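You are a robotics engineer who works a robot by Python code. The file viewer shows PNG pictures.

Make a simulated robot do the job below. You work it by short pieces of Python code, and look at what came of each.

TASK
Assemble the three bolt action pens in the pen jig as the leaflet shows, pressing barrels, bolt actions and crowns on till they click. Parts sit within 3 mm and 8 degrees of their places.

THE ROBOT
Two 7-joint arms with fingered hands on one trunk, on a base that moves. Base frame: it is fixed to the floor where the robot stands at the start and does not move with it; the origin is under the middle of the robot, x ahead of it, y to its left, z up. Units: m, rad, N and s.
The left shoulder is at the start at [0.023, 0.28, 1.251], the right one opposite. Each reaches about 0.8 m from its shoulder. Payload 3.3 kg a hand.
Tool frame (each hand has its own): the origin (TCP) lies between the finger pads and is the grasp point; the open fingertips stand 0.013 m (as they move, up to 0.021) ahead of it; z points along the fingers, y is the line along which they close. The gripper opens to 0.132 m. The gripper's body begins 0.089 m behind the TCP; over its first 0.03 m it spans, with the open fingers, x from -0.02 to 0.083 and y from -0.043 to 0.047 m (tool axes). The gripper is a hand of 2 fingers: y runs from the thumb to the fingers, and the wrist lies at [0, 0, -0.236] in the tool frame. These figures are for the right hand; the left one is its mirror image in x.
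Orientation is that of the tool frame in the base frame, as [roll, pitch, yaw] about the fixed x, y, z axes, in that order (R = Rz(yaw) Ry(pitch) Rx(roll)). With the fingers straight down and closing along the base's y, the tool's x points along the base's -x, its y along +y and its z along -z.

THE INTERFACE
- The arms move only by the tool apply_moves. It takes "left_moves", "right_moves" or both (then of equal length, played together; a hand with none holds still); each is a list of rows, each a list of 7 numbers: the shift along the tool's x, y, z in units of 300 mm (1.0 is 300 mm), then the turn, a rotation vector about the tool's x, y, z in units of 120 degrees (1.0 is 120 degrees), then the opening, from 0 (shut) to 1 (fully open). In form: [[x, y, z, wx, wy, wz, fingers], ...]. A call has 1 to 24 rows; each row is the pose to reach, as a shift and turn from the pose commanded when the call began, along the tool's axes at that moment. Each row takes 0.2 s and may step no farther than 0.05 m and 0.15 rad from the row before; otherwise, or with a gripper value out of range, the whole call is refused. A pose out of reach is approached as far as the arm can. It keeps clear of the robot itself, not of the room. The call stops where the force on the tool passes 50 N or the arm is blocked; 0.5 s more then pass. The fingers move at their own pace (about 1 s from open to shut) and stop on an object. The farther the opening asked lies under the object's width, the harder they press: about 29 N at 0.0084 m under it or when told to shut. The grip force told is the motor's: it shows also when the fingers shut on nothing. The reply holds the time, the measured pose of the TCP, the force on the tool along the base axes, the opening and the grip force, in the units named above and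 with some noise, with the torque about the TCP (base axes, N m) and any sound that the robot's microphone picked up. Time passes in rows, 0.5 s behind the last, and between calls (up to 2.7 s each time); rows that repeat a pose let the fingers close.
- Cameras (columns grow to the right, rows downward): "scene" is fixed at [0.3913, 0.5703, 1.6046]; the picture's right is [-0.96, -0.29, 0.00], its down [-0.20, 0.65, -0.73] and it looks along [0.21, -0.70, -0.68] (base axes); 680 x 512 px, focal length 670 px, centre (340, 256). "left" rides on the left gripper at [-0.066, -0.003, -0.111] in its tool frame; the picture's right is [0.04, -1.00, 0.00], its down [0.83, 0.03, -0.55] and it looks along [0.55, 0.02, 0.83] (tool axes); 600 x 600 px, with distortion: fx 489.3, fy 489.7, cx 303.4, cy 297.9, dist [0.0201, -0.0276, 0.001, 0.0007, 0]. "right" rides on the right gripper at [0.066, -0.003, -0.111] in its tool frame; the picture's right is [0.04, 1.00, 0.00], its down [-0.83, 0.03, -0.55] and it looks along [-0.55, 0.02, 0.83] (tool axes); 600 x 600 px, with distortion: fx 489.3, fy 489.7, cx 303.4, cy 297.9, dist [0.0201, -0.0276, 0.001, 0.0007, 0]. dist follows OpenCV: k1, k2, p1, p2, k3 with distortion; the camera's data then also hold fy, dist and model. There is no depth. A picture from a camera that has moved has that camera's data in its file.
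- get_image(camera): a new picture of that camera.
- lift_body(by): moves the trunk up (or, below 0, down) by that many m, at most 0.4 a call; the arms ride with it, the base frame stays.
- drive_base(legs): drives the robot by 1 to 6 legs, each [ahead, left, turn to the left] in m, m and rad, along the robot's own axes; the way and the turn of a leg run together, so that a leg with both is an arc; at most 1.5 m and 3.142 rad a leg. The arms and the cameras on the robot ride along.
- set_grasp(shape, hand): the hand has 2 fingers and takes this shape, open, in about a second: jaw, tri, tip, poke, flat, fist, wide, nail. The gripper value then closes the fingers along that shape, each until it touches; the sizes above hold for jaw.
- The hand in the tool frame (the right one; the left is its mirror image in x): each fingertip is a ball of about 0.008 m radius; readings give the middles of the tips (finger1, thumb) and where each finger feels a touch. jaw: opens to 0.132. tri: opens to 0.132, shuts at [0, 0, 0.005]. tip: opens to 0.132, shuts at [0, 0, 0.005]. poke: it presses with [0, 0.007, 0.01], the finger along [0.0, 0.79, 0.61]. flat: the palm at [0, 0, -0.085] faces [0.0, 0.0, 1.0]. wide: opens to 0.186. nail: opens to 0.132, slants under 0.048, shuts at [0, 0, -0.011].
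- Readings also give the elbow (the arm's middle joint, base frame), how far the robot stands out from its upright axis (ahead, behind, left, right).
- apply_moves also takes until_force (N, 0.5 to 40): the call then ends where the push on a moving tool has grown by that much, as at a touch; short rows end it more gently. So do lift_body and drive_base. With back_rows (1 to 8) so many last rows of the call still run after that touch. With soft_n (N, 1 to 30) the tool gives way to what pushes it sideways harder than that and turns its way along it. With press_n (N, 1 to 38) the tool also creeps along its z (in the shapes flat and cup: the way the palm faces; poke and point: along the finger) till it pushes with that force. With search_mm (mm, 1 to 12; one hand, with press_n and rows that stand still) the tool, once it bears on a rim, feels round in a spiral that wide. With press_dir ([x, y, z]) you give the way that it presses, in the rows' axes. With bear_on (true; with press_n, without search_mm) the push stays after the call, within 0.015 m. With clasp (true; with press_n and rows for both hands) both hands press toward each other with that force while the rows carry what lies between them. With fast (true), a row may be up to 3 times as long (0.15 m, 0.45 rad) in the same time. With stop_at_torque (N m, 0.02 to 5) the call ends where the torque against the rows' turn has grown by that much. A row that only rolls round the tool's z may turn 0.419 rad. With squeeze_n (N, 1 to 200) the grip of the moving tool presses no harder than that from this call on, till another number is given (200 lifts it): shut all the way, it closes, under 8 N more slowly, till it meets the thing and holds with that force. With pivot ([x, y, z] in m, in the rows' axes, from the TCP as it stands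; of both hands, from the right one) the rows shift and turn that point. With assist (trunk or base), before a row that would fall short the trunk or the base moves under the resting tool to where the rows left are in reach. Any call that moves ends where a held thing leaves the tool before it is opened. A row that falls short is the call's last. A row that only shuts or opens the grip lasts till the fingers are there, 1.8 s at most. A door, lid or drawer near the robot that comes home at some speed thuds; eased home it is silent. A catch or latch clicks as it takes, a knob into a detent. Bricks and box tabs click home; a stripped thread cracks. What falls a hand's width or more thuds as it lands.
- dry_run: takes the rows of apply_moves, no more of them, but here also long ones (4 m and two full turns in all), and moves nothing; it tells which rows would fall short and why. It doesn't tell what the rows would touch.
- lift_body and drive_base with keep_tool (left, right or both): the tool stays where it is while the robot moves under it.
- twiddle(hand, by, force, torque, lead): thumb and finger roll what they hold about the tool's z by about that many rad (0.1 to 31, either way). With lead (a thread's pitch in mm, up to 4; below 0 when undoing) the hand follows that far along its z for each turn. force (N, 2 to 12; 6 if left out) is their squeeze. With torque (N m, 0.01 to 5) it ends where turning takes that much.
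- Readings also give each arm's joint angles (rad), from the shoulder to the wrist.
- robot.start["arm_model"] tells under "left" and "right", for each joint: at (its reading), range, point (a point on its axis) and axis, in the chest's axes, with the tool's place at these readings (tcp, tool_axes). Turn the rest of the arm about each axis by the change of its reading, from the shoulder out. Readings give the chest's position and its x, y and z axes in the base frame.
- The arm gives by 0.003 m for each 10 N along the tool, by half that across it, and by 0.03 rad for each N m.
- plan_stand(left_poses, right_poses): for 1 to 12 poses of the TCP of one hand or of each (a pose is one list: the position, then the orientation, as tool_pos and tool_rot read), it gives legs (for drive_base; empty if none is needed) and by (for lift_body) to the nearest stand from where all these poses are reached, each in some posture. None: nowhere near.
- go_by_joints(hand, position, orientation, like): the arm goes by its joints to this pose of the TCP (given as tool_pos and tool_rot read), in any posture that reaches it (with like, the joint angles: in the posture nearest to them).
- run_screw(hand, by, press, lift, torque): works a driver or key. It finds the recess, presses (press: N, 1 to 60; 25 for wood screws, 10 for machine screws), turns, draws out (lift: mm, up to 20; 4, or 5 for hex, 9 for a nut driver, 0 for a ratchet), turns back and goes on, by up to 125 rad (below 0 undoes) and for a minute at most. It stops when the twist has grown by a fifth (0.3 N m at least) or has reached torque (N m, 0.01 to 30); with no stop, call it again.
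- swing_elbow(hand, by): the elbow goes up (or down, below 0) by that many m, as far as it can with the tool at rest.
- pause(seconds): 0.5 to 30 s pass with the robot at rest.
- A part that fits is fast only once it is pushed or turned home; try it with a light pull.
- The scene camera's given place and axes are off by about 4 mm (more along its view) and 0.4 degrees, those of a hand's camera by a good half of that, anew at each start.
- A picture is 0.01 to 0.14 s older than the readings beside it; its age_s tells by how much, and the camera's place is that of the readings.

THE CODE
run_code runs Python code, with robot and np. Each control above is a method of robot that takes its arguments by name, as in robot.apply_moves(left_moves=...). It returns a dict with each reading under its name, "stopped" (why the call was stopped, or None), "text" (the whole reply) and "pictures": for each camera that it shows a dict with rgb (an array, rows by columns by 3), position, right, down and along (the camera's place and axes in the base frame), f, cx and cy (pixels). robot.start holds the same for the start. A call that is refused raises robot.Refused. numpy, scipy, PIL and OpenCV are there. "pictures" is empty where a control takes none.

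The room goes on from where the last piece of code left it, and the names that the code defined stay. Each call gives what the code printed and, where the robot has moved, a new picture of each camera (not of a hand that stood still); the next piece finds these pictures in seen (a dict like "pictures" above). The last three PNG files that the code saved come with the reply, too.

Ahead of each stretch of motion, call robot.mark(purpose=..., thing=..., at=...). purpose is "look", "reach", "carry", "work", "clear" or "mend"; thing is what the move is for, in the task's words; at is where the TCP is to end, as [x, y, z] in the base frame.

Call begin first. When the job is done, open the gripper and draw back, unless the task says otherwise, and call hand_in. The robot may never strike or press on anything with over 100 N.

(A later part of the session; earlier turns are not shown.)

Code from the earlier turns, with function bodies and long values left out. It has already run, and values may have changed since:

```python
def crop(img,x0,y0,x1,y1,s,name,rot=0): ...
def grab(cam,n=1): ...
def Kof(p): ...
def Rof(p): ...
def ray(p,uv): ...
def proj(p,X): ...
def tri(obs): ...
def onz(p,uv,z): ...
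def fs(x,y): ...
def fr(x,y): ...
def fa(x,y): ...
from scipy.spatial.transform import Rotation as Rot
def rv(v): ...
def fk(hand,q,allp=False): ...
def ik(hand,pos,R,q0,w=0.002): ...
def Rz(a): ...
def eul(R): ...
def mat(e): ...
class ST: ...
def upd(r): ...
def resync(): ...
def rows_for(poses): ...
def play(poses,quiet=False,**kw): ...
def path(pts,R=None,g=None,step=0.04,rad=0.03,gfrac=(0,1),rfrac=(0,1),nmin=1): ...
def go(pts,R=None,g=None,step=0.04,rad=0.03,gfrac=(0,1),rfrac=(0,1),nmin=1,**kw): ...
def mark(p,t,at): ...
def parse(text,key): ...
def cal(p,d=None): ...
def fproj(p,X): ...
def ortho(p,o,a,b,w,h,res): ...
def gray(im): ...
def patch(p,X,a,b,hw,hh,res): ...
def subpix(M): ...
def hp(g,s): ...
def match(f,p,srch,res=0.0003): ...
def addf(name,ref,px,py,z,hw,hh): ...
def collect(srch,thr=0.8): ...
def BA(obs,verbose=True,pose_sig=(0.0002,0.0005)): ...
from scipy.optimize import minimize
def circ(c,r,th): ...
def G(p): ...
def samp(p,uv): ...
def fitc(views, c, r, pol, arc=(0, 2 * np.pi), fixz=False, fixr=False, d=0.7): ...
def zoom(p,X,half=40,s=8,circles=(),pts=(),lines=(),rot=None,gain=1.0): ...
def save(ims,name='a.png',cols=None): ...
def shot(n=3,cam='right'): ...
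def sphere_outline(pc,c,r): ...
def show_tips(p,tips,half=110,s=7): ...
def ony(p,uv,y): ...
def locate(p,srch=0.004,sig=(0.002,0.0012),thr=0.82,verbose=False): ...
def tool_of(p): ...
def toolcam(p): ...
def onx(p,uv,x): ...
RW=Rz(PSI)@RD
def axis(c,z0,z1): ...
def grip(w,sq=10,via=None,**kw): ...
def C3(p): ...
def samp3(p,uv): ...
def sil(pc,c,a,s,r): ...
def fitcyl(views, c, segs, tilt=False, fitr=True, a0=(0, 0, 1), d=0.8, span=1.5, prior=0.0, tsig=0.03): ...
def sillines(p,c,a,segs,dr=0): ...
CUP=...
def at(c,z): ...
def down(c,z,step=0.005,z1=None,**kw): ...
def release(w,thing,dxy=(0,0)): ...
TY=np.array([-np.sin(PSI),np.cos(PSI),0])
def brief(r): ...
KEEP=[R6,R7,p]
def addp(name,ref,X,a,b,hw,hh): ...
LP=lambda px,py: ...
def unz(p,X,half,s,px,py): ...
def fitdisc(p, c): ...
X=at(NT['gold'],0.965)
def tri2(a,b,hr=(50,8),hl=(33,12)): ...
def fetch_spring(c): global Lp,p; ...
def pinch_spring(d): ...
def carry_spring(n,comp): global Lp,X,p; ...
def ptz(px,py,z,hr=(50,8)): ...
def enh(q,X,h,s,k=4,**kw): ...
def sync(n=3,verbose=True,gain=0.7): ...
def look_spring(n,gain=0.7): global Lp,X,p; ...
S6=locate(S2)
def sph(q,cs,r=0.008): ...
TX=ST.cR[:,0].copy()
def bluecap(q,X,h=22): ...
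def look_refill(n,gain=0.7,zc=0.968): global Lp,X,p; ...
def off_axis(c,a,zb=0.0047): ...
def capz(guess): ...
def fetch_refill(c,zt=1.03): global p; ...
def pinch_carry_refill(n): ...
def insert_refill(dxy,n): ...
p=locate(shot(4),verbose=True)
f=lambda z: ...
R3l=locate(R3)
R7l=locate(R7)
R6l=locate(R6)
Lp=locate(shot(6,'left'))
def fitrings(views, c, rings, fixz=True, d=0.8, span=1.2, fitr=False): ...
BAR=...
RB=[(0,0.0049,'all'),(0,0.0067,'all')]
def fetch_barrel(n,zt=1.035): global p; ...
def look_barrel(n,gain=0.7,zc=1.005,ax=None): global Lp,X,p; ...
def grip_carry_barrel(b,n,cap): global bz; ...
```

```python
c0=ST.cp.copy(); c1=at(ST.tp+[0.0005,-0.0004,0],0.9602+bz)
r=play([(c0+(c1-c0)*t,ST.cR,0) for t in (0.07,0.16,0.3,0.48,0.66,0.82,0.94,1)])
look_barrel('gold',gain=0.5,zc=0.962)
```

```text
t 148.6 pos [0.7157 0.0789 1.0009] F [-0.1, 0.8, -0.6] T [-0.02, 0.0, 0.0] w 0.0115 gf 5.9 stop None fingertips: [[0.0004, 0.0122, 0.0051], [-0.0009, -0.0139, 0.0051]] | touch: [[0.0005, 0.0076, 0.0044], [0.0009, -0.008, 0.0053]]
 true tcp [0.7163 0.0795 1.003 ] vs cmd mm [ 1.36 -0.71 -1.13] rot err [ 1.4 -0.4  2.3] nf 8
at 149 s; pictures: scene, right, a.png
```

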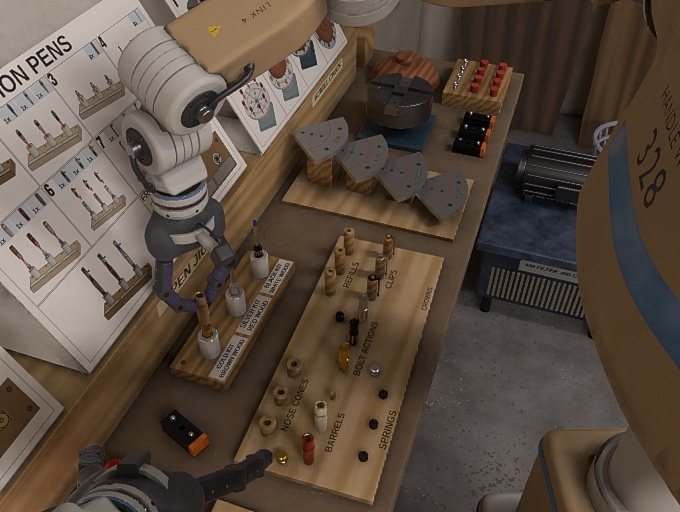

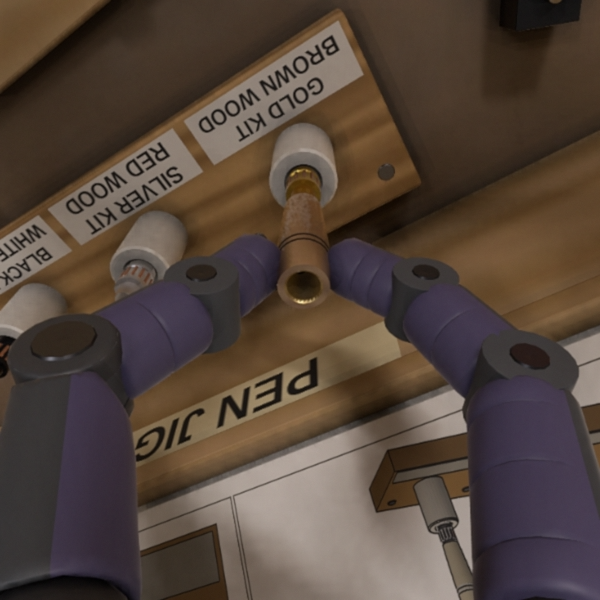

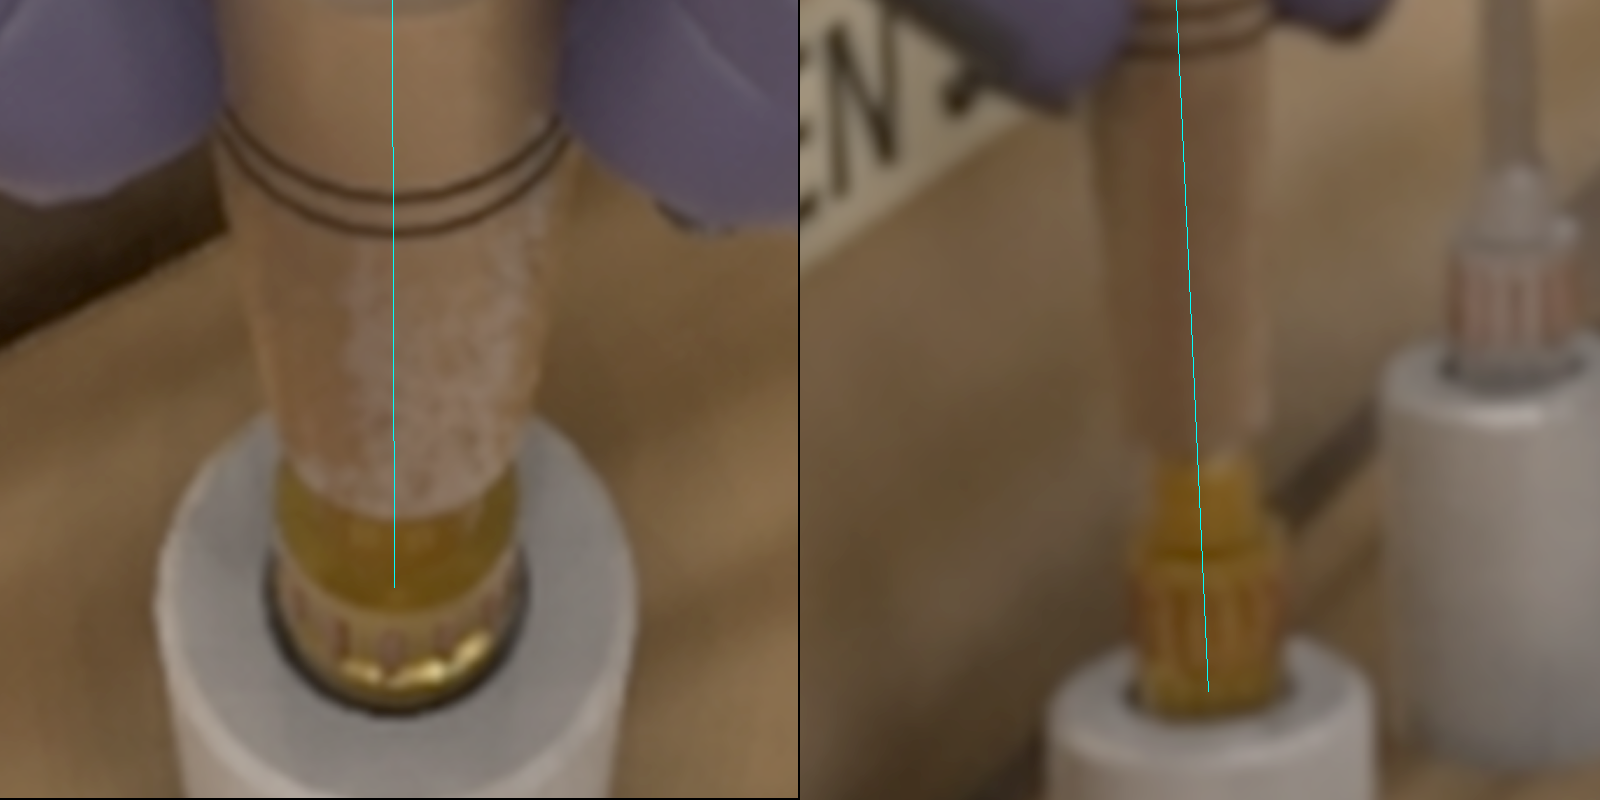

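```python
mark('work','brown barrel',at(ST.cp,0.9495+bz))
r=down(ST.cp+[-0.0002,0.0002,0],0.9485+bz,step=0.002,until_force=4)
look_barrel('gold',gain=0.8,zc=0.962)
```

```text
t 150.1 pos [0.716  0.081  0.9973] F [0.0, -0.1, -0.5] T [0.0, 0.0, 0.01] w 0.0102 gf 6.4 stop stopped in row 5 (right hand): the force on the tool changed by as much as was asked; the commanded pose now lies on the row's line, as far along as the tool got fingertips: [[0.0003, 0.0098, 0.0042], [-0.0006, -0.0133, 0.0041]] | touch: [[-0.0002, 0.0058, 0.0044], [0.0004, -0.0078, 0.0037]]
 true tcp [0.7164 0.081  0.9979] vs cmd mm [0.37 0.02 0.61] rot err [-1.1  0.8  0.1] nf 8
at 150 s; pictures: scene, right, a.png
```

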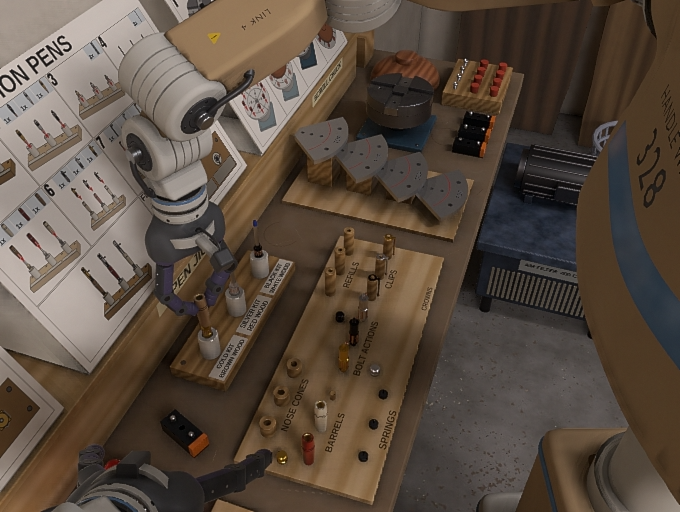

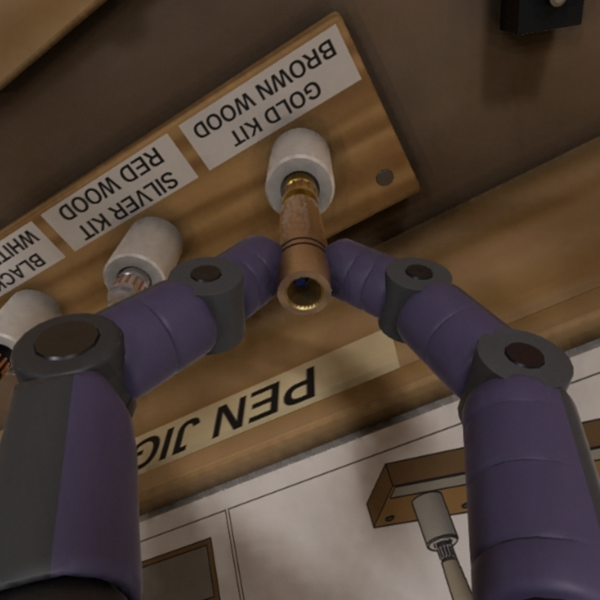

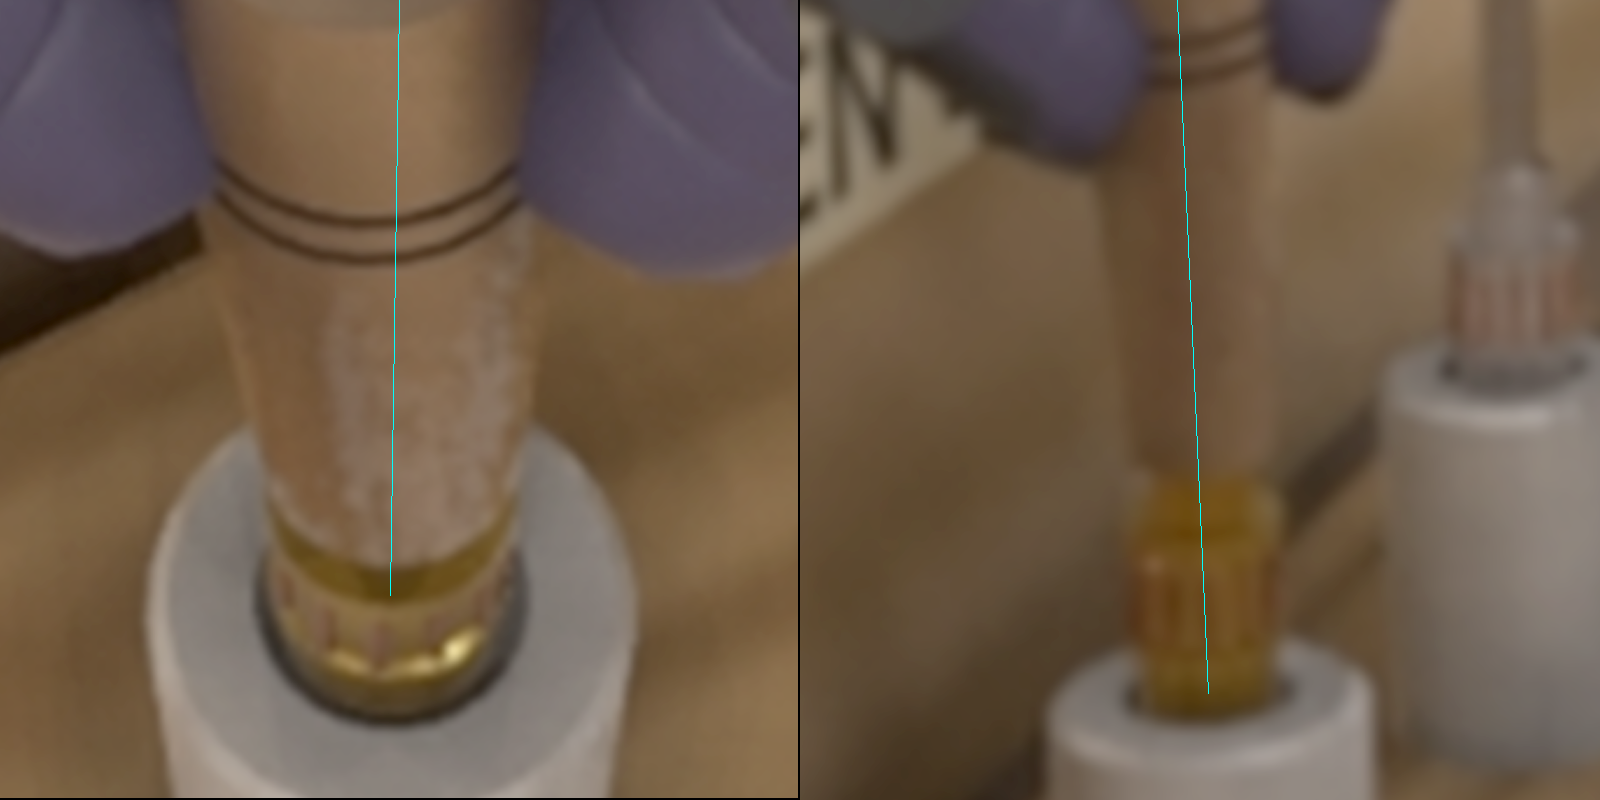

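```python
c=ST.cp+[-0.0003,-0.0006,0]; z0=ST.cp[2]
poses=[(at(c,z0),ST.cR,0)]+[(at(c,z0-0.002*k),ST.cR,0) for k in range(1,8)]
r=play(poses,until_force=28,squeeze_n=29)
print(r['text'])
look_barrel('gold',gain=0.8,zc=0.962)
```

```text
t 152.2 pos [0.7151 0.0789 0.9859] F [0.7, 0.2, 4.7] T [-0.04, -0.03, 0.0] w 0.0098 gf 28.7 stop None fingertips: [[0.0003, 0.0094, 0.003], [0.0003, -0.0098, 0.0035]] | touch: [[0.0005, 0.0075, 0.0034], [0.0009, -0.0073, 0.0029]]
time_s: 152.2
left_tool_pos: [0.6141, 0.3159, 1.0724]
left_tool_rot: [3.135, -0.821, -1.302]
left_wrist_force: [-0.1, 0.4, 0.1]
left_torque: [0.0, -0.04, 0.02]
left_width: 0.1322
left_gripper_force: 0.2
left_shape: jaw
left_fingertips: [[0.0005, 0.0733, 0.0047], [0.0003, -0.0747, 0.0049]]
left_joint angles: [1.335, 0.358, -1.571, 1.131, -0.834, 0.442, -0.759]
left_elbow: [0.3475, 0.5742, 1.3351]
right_tool_pos: [0.7151, 0.0789, 0.9859]
right_tool_rot: [3.14, 0.0, 2.536]
right_wrist_force: [0.7, 0.2, 4.7]
right_torque: [-0.04, -0.03, 0.0]
right_width: 0.0098
right_gripper_force: 28.7
right_shape: jaw
right_fingertips: [[0.0003, 0.0094, 0.003], [0.0003, -0.0098, 0.0035]]
right_touch: [[0.0005, 0.0075, 0.0034], [0.0009, -0.0073, 0.0029]]
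right_joint angles: [1.525, 0.115, -2.187, 0.812, -1.056, 0.372, 1.716]
right_elbow: [0.5539, -0.0396, 1.3703]
right joints allow a turn about the tool's z of: [2.094, -4.887]
trunk travel left (down, up): [-0.681, 0.079]
robot x, y, heading: [0.1723, 0.1496, 0.298]
stands out: [0.557, 0.312, 0.42, 0.367]
chest position: [0.1776, 0.1503, 1.3997]
chest axes: [[0.9565, 0.2917, -0.0058], [-0.2917, 0.9565, -0.0002], [0.0055, 0.0019, 1.0]]
 true tcp [0.7154 0.08   0.9866] vs cmd mm [-0.61 -0.42  2.84] rot err [ 0.1 -0.5  0.8] nf 7
at 153 s; pictures: scene, right, a.png
```

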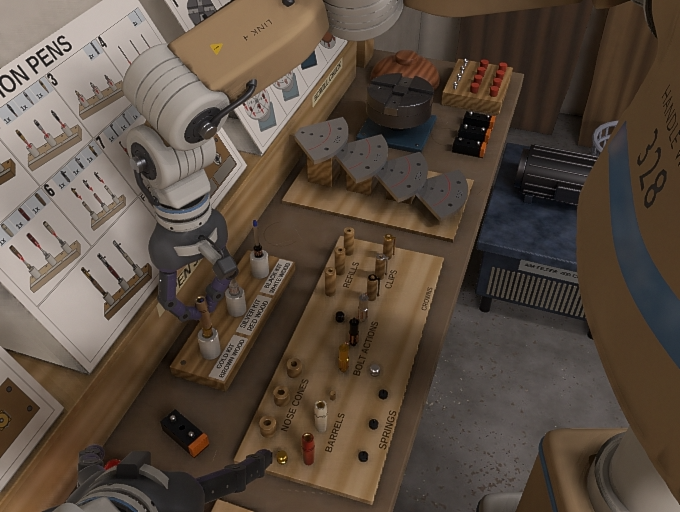

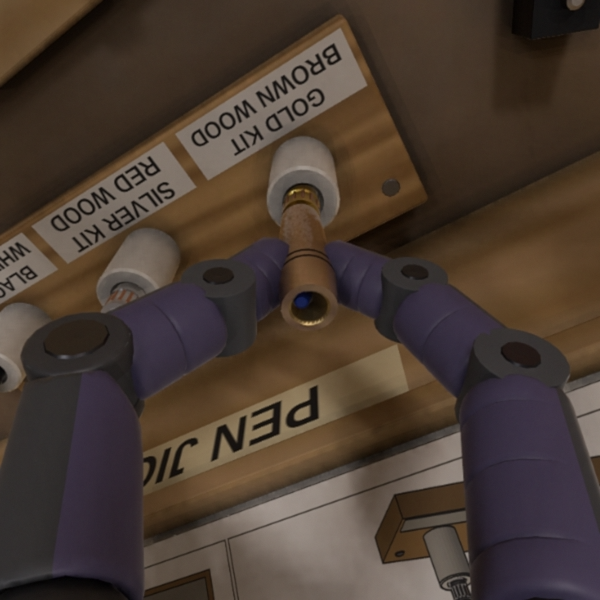

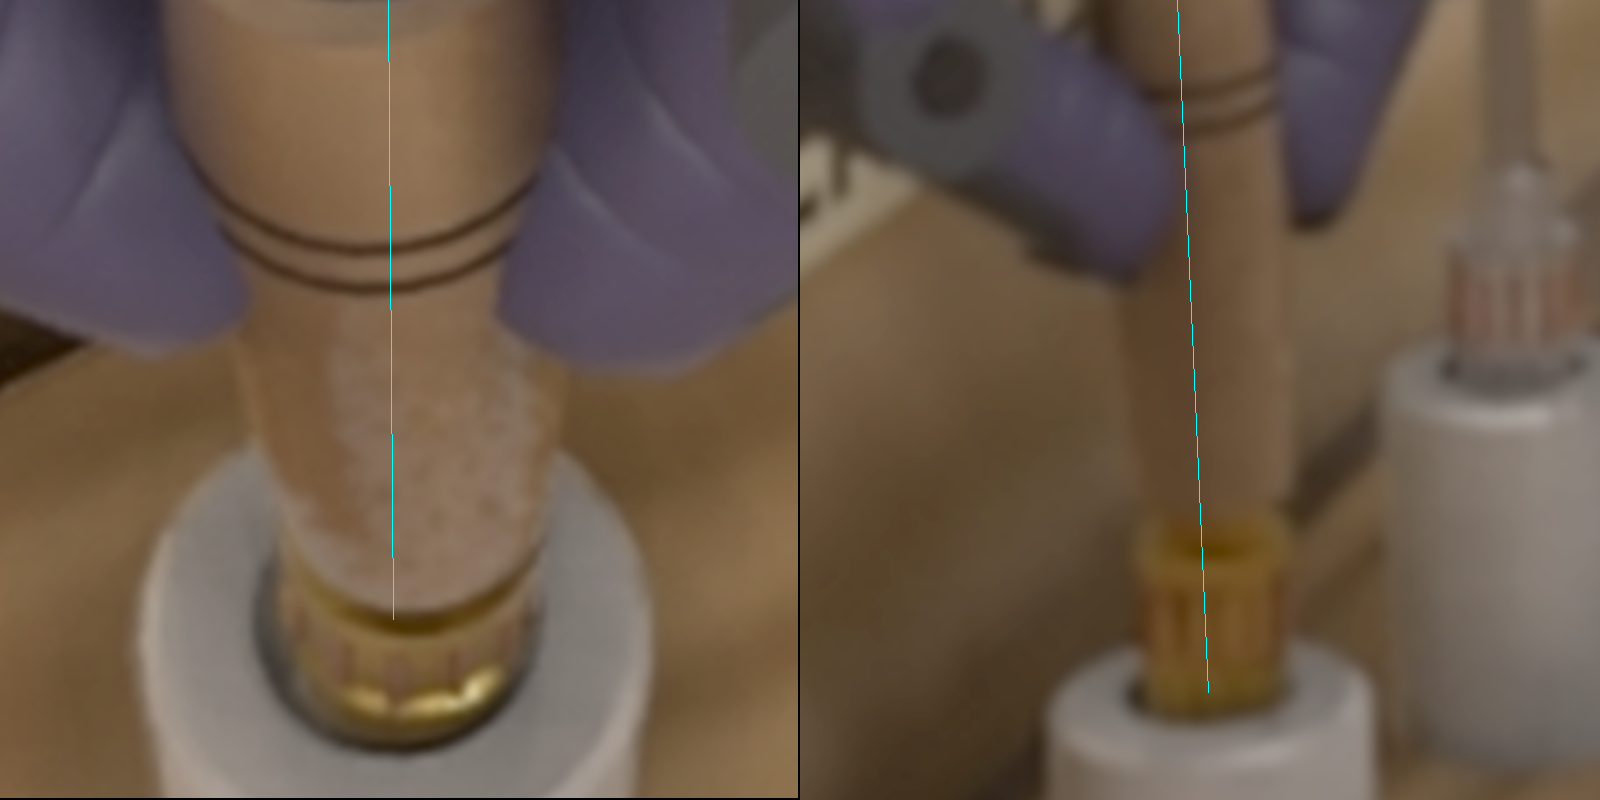

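```python
c=at(ST.cp,ST.tp[2]); g=0.021/0.132
mark('work','brown barrel',at(CUP['gold'],1.021))
h=CUP['gold']-0.0005*TY
r=play([(c,ST.cR,g),(c,ST.cR,g),(at(c,0.997),ST.cR,g),(at(c,1.012),ST.cR,g),(at(h,1.021),ST.cR,g)],squeeze_n=15)
look_barrel('gold',gain=0.7,zc=0.98)
o=fitrings([p,Lp],at(CUP['gold'],1.002),RB,fixz=False); print(o,(o[0]-CUP['gold'])*1e3)
```

```text
t 154.7 pos [0.7156 0.0785 1.0191] F [0.6, 0.4, 0.5] T [0.04, -0.01, -0.01] w 0.0212 gf 0.1 stop None fingertips: [[0.0002, 0.018, 0.005], [-0.0001, -0.0186, 0.0053]]
 true tcp [0.7149 0.0788 1.0199] vs cmd mm [-0.37 -0.99 -1.06] rot err [ 0.   0.1 -1. ] nf 10
(array([0.7153, 0.0806, 1.0029]), [0.0049, 0.0067], np.float64(10.125390430955088)) [-0.2727  0.3766 66.4213]
at 155 s; pictures: scene, right, a.png
```

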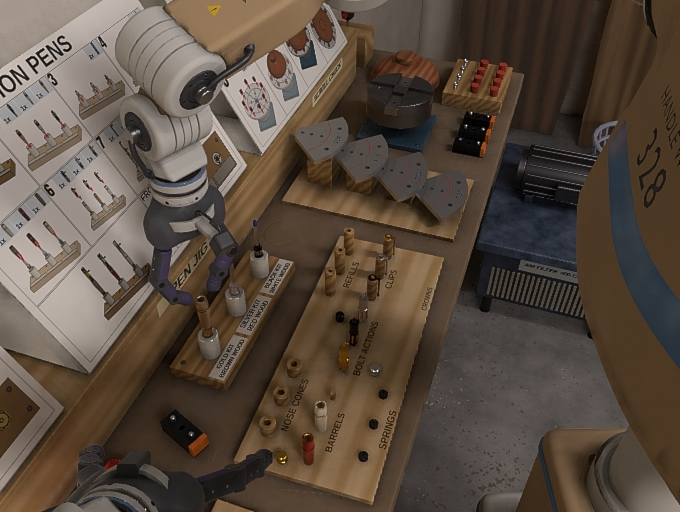

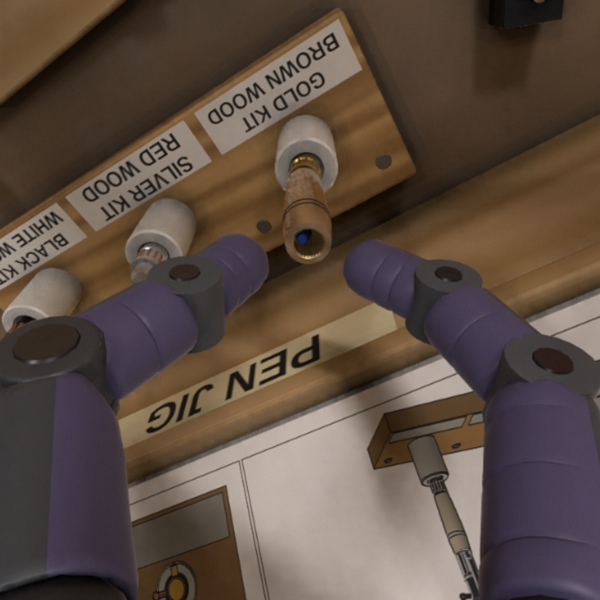

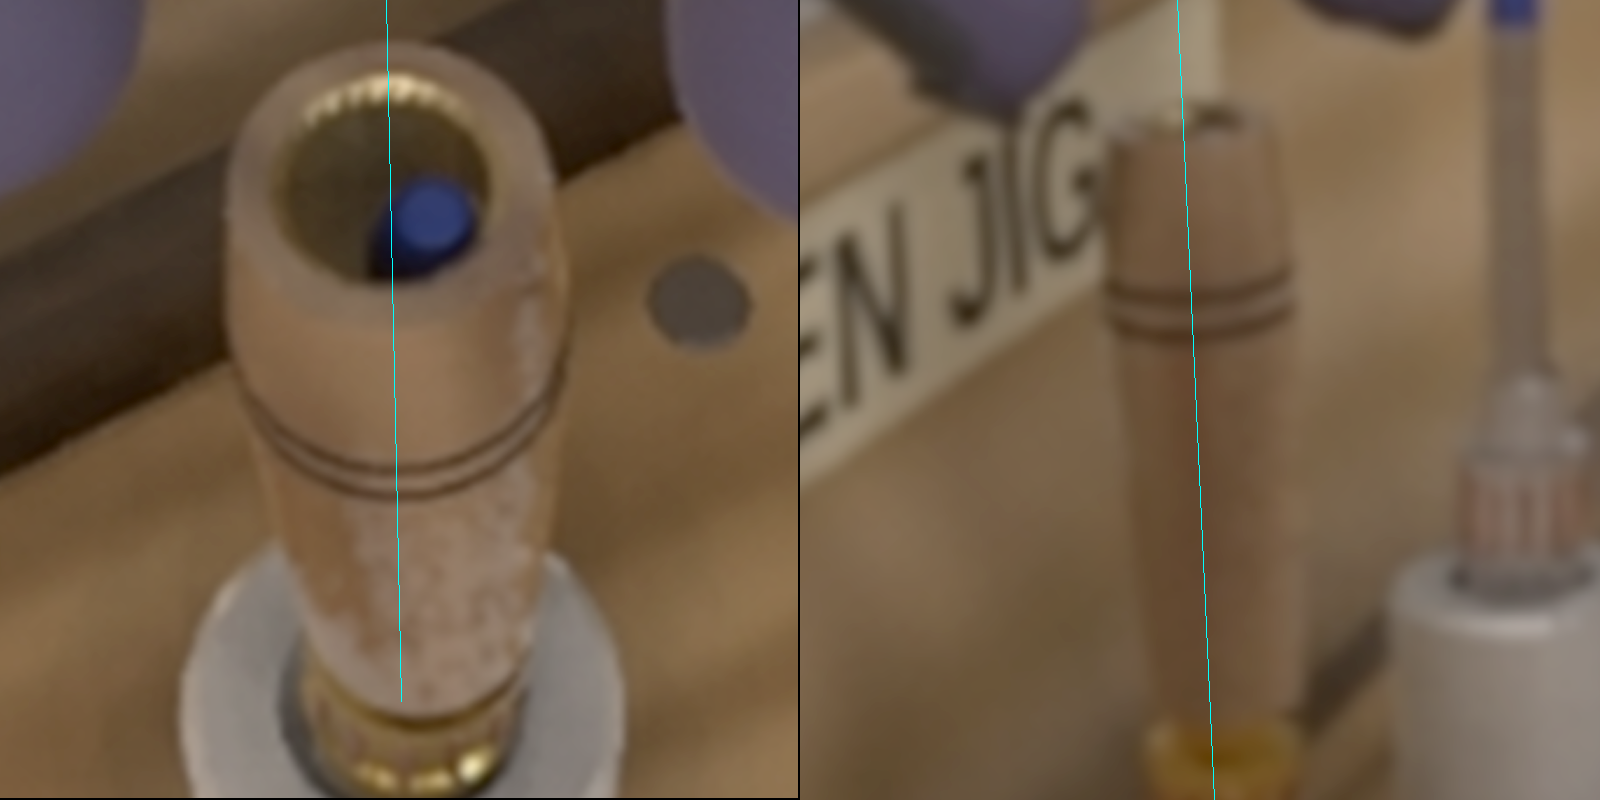

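```python
def press_top(c,z0,z1,F,step=0.002,sq=20):
    poses=[(at(c,z0),ST.cR,0.0)]
    n=int(np.ceil((z0-z1)/step)); poses+=[(at(c,z0+(z1-z0)*(k+1)/n),ST.cR,0.0) for k in range(n)]
    return play(poses,until_force=F,squeeze_n=sq)
h=at(o[0],0)-0.0005*TY
r=play([(at(h,1.0195),ST.cR,0.0)],squeeze_n=20)
r=press_top(h,1.018,0.998,28)
look_barrel('gold',gain=0.9,zc=0.98)
```

```text
t 155.4 pos [0.7143 0.0775 1.0179] F [0.4, -0.2, -0.7] T [0.03, -0.01, -0.02] w 0.0066 gf 0.1 stop None fingertips: [[-0.0002, 0.0123, 0.0046], [0.0001, -0.0109, 0.0055]]
t 158.3 pos [0.7185 0.0802 1.0118] F [0.7, 0.0, 3.7] T [0.02, 0.01, -0.03] w 0.0 gf 20.0 stop stopped in row 12 (right hand): the force on the tool changed by as much as was asked; the commanded pose now lies on the row's line, as far along as the tool got fingertips: [[0.0001, 0.0077, 0.0055], [-0.0003, -0.0058, 0.0051]] | touch: [[0.0006, 0.0058, 0.0131], [0.0, -0.0052, 0.0122]] | heard: snap
 true tcp [0.7179 0.0812 1.0128] vs cmd mm [-0.56  1.03  1.01] rot err [-0.5 -0.3  1.1] nf 8
at 158 s; pictures: scene, right, a.png
```

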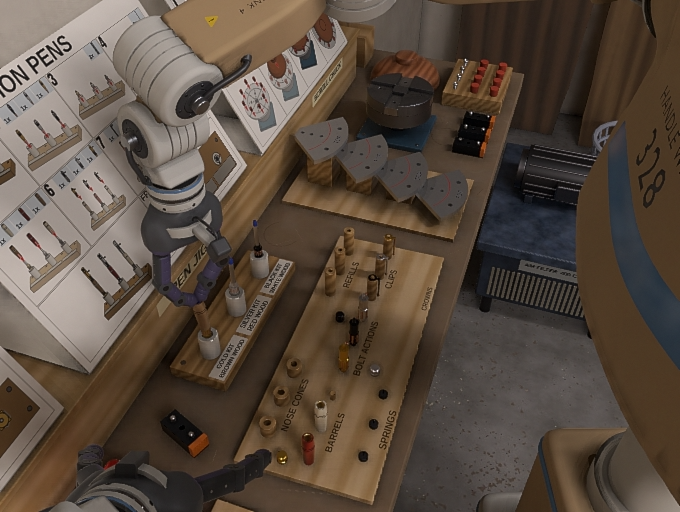

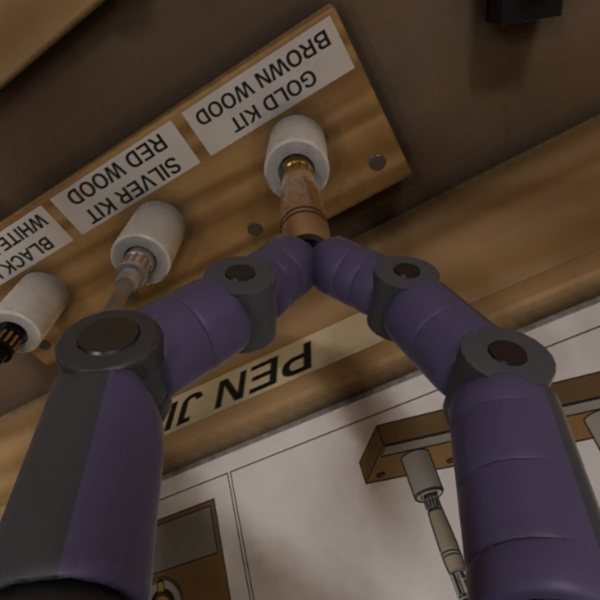

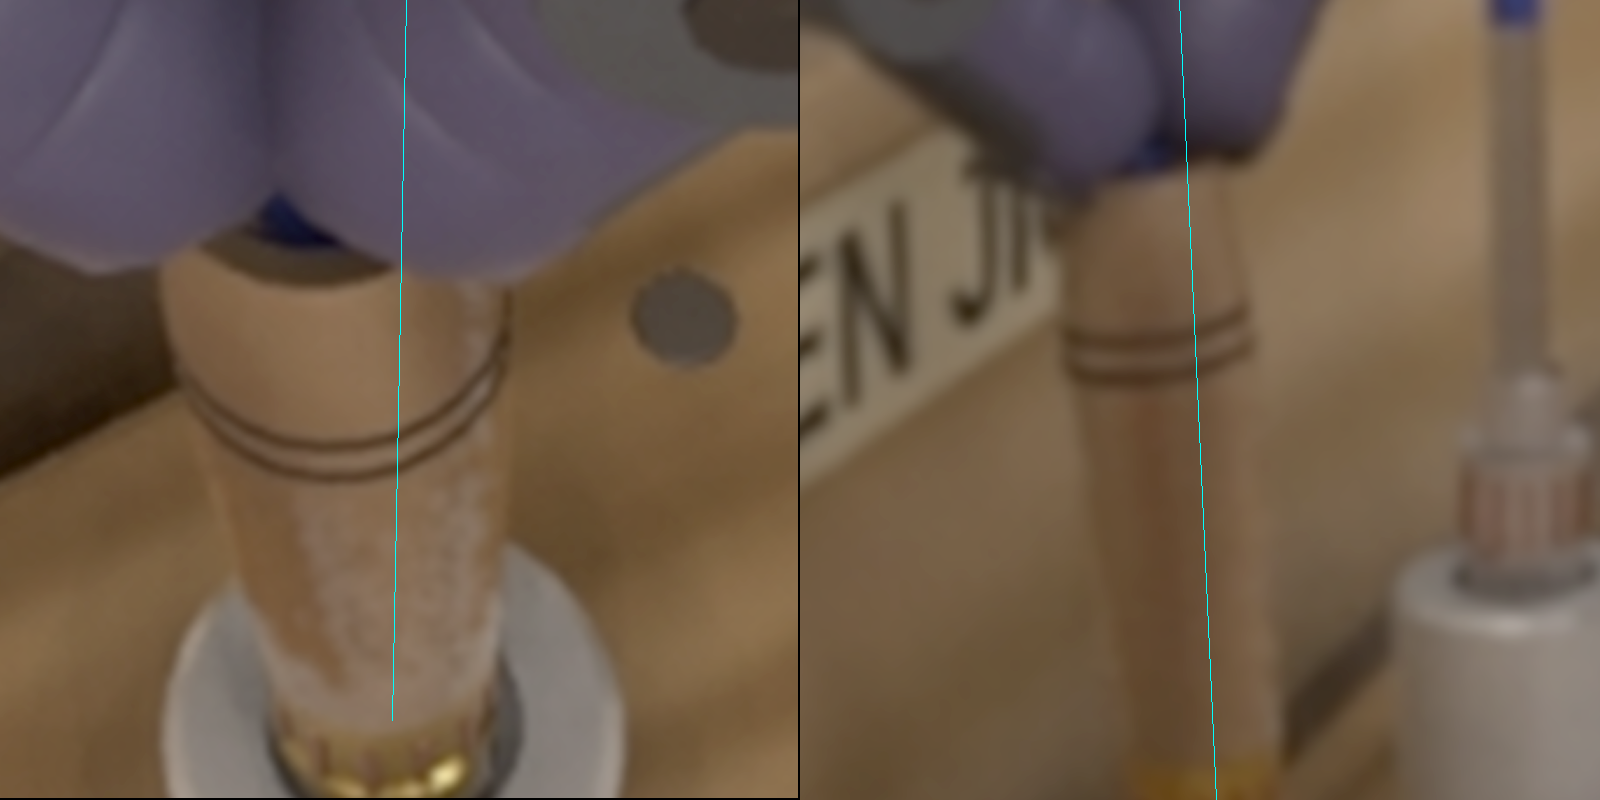

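```python
c=at(CUP['gold']-0.0012*TY,ST.tp[2]+0.0003)
mark('clear','brown barrel',at(c,1.021))
r=play([((ST.cp+c)/2,ST.cR,0),(c,ST.cR,0),(at(c,1.0155),ST.cR,0),(at(c,1.022),ST.cR,0.016/0.132),(at(c,1.028),ST.cR,0.024/0.132)])
look_barrel('gold',gain=0.7,zc=0.975)
o=fitrings([p,Lp],at(CUP['gold'],0.9995),RB,fixz=False,span=2.5); print(o,(o[0]-CUP['gold'])*1e3)
```

```text
t 159.8 pos [0.7119 0.0765 1.0285] F [0.0, 0.5, -0.1] T [0.01, -0.03, 0.02] w 0.0235 gf 0.0 stop None fingertips: [[-0.0007, 0.0199, 0.0042], [0.0001, -0.0199, 0.006]]
 true tcp [0.7128 0.0772 1.0286] vs cmd mm [-2.09 -2.    0.59] rot err [-0.8  9.6  0.4] nf 9
(array([0.7147, 0.0772, 0.9995]), [0.0049, 0.0067], np.float64(10.32387113260413)) [-0.8515 -2.9655 63.0493]
at 160 s; pictures: scene, right, a.png
```

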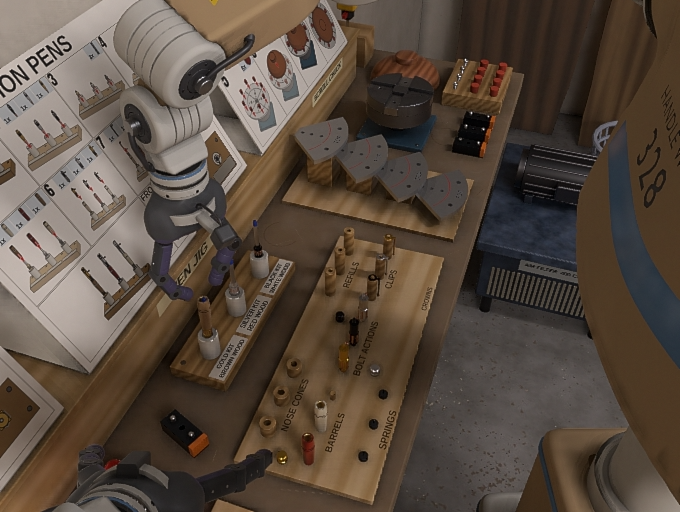

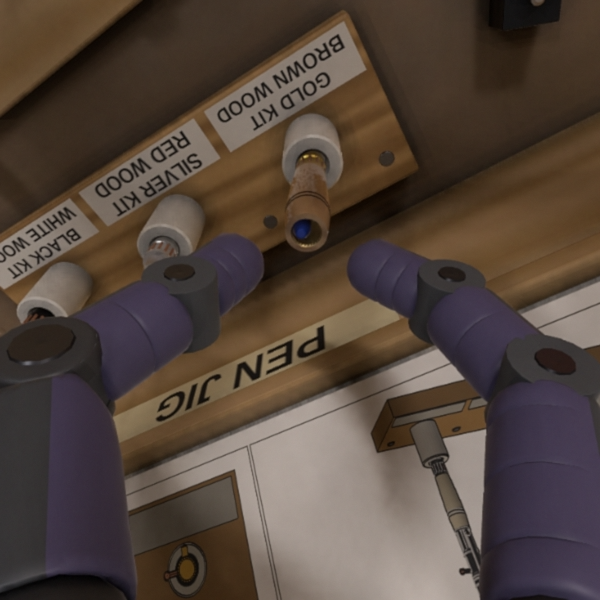

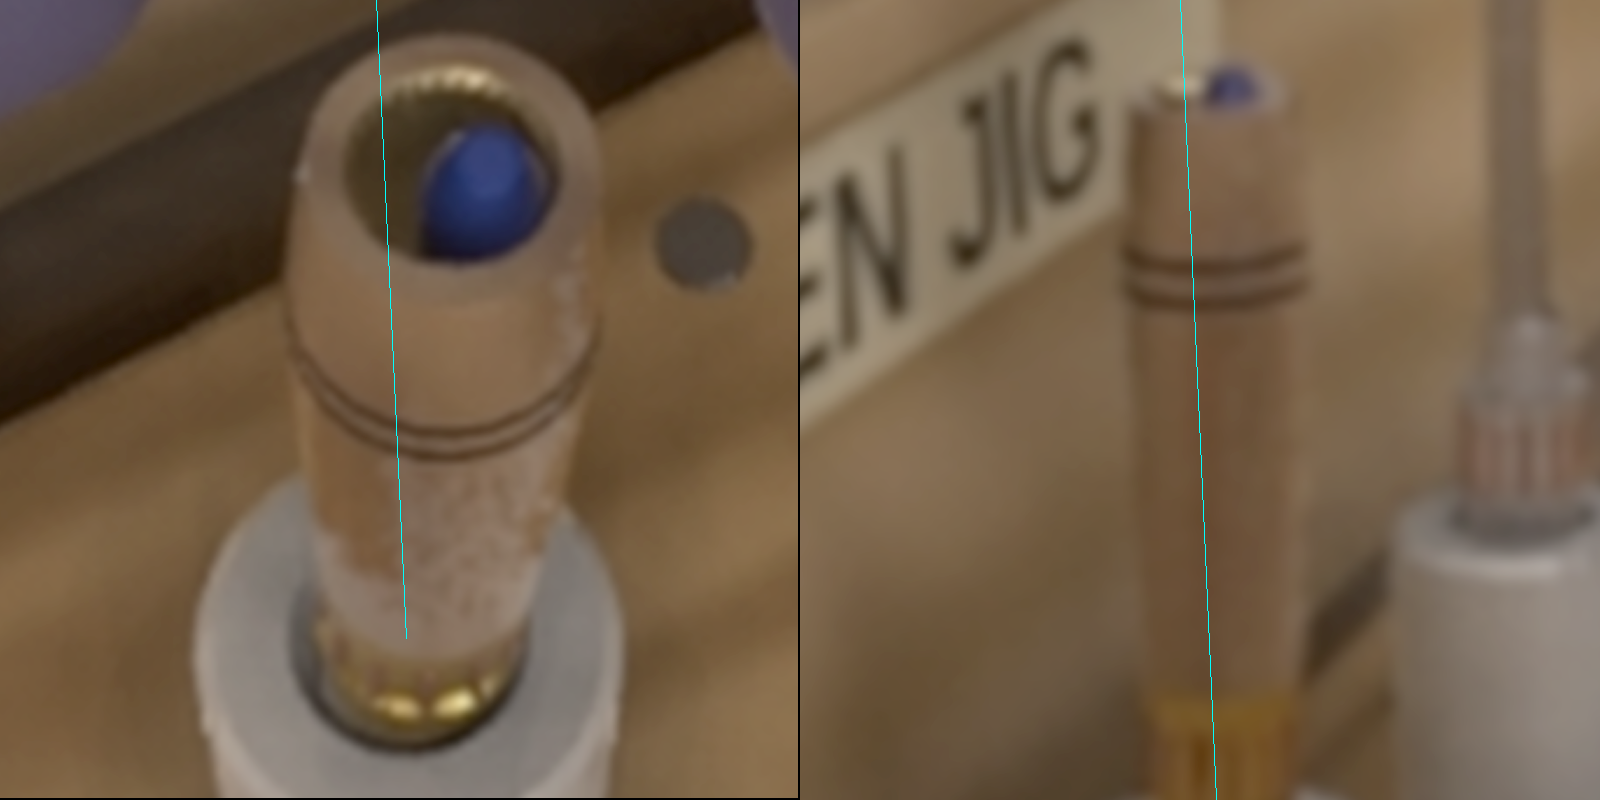

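```python
import inspect
print(RB,BAR,CUP,TX,TY)
p=sync(3,gain=0); S=shot(3,'scene'); Lp=locate(shot(3,'left'))
save([p['rgb'][::-1,::-1],S['rgb'],Lp['rgb'][::-1,::-1]])
```

```text
[(0, 0.0049, 'all'), (0, 0.0067, 'all')] {'brown': array([0.5408, 0.0963, 0.94  ]), 'white': array([0.5415, 0.1423, 0.94  ]), 'red': array([0.542 , 0.1885, 0.94  ])} {'gold': array([0.7156, 0.0802, 0.9365]), 'silver': array([0.7121, 0.0003, 0.9365]), 'black': array([ 0.7085, -0.0796,  0.9365])} [-0.8182  0.575  -0.002 ] [0.5736 0.8192 0.    ]
 true tcp [0.7128 0.0772 1.0286] vs cmd mm [-0.62 -0.6   0.18] rot err [-0.8  9.6  0.4] nf 9
at 160 s; pictures: none, as the robot has not moved
```

View a.png

```text
The path a.png is not an absolute path, it should start with `/`. Maybe you meant /a.png?
```

```python
import os; print(os.getcwd(), os.listdir('.'))
print(p['rgb'].shape,S['rgb'].shape,p['rgb'].dtype)
save([p['rgb'][::-1,::-1],S['rgb'],Lp['rgb'][::-1,::-1]],'c.png')
```

```text
/workdir/runs/start0 ['now.json', '.link', '.new', 'a.png', '.mark', 'c.png', '.shown', 'printed.txt', 'pics', 'b.png']
(600, 600, 3) (512, 680, 3) uint8
at 160 s; pictures: none, as the robot has not moved
```

View /workdir/runs/start0/c.png

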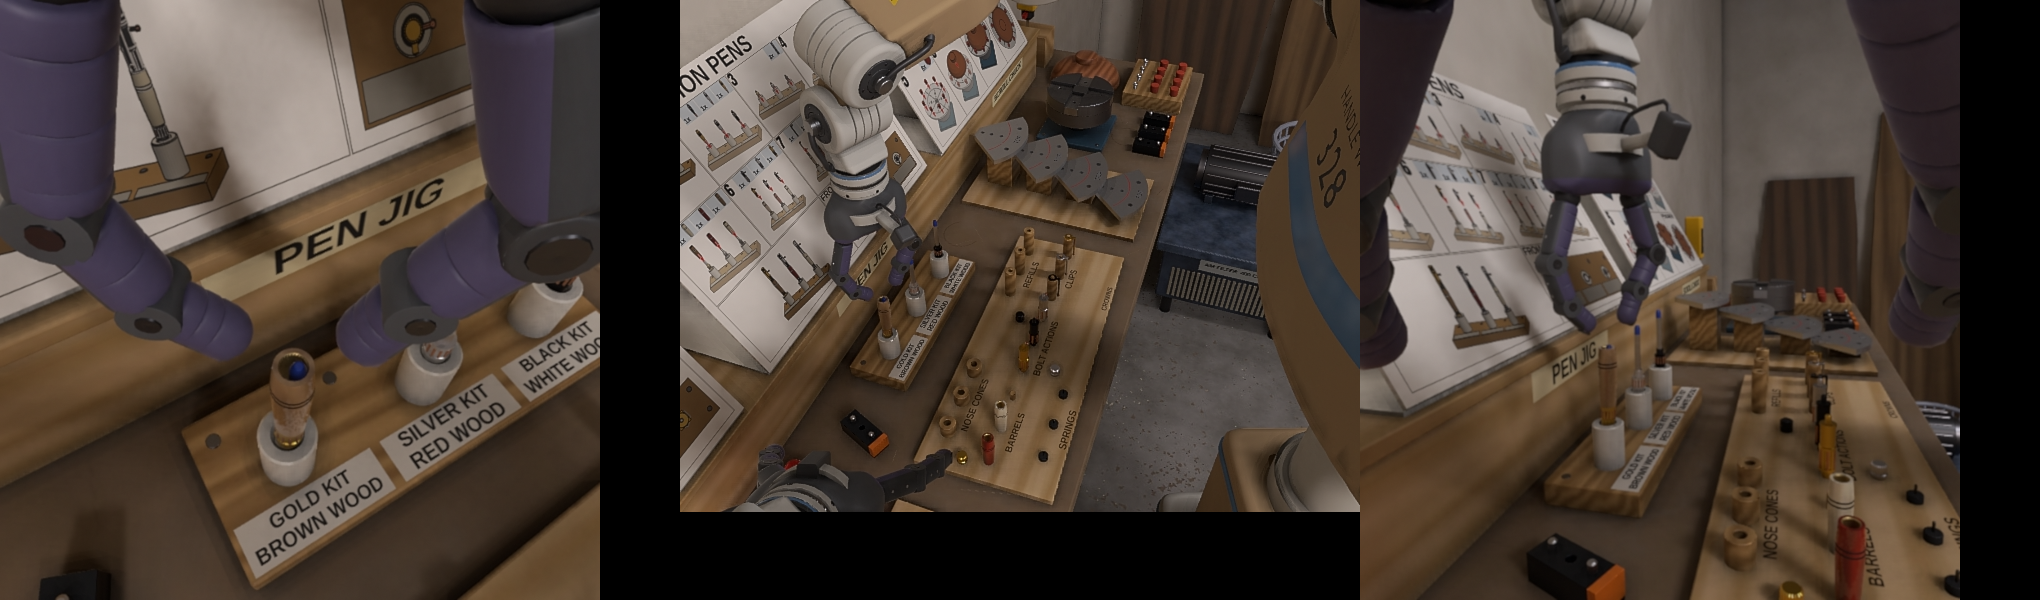

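```python
p=sync(4,gain=0.7)
Rt=tool_of(p)[1]; ST.cR=rv(0.8*Rot.from_matrix(Rt@ST.cR.T).as_rotvec())@ST.cR
c,d=fetch_barrel('red')
```

```text
true tcp [0.7128 0.0772 1.0286] vs cmd mm [-0.62 -0.6   0.18] rot err [-0.8  9.6  0.4] nf 9
t 163.0 pos [0.5388 0.1883 0.9527] F [0.4, 0.0, 0.5] T [-0.01, -0.02, 0.0] w 0.0241 gf 0.0 stop None fingertips: [[-0.0007, 0.0199, 0.0042], [0.0001, -0.0199, 0.006]]
 true tcp [0.5397 0.1899 0.9543] vs cmd mm [-2.23  1.56 -1.72] rot err [-2.   2.3  2.6] nf 7
(array([0.5421, 0.1881, 0.94  ]), [0.0049, 0.0067], np.float64(10.127966049118296))
t 164.3 pos [0.5435 0.1886 0.9347] F [1.5, 0.7, -0.9] T [-0.01, -0.01, 0.04] w 0.0241 gf 0.0 stop None fingertips: [[-0.0007, 0.0199, 0.0042], [0.0001, -0.0199, 0.006]]
 true tcp [0.544  0.1888 0.9356] vs cmd mm [1.95 0.85 0.11] rot err [-1.6  2.1  2.5] nf 8
(array([0.5422, 0.1881, 0.94  ]), [0.0049, 0.0067], np.float64(10.163922106645641)) in tool [ 1.0793 -1.6152  4.6125]
at 164 s; pictures: scene, right, b.png
```

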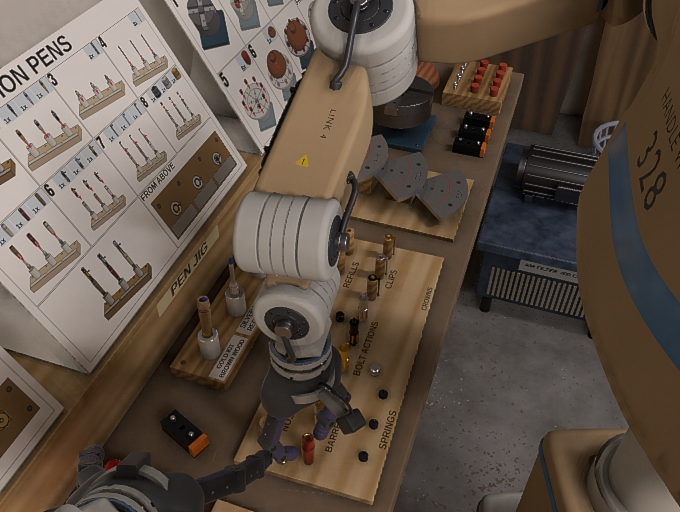

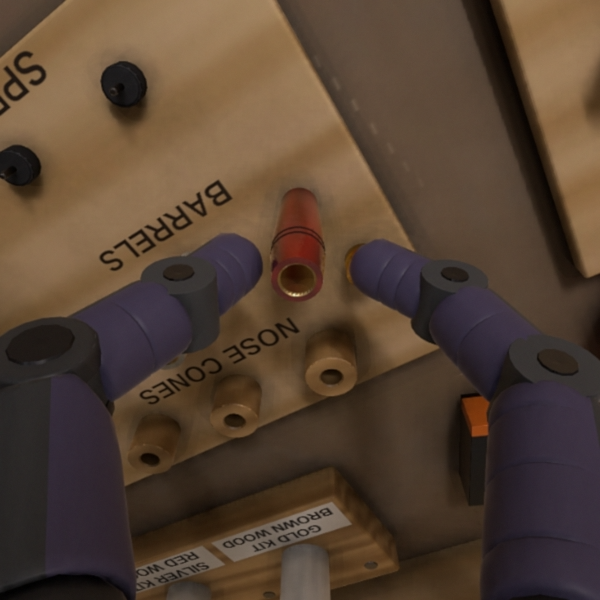

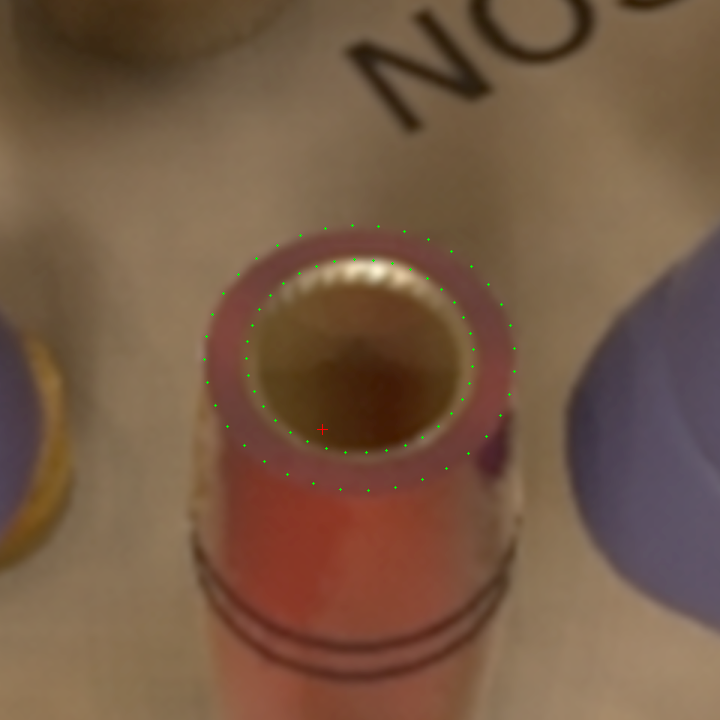

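```python
def centre(d,w=None,gain=0.8,y0=0.3,dz=0):
    c=ST.cp+gain*(d[0]*TX+(d[1]-y0)*TY)*1e-3+[0,0,dz]
    g=ST.g if w is None else w/0.132
    return play([(c,ST.cR,g),(c,ST.cR,g)])
centre(d,0.019)
p=sync(3,gain=0.3); o=fitrings([p],BAR['red'],RB,span=0.5); d=ST.cR.T@(at(o[0],0.931)-ST.tp)*1e3; print(o,d)
```

```text
t 165.1 pos [0.5414 0.1875 0.9346] F [-0.5, -1.1, -0.1] T [-0.01, 0.05, 0.03] w 0.0187 gf 0.0 stop None fingertips: [[-0.0005, 0.0132, 0.0035], [0.0001, -0.0154, 0.0038]] | touch: [[-0.0006, 0.0055, 0.0034], [0.0016, -0.0078, 0.004]]
 true tcp [0.5418 0.188  0.9356] vs cmd mm [0.45 0.48 0.04] rot err [0.3 1.3 2.5] nf 8
(array([0.5423, 0.1875, 0.94  ]), [0.0049, 0.0067], np.float64(9.912318730279772)) [-0.7069 -0.1525  4.5895]
at 165 s; pictures: scene, right
```

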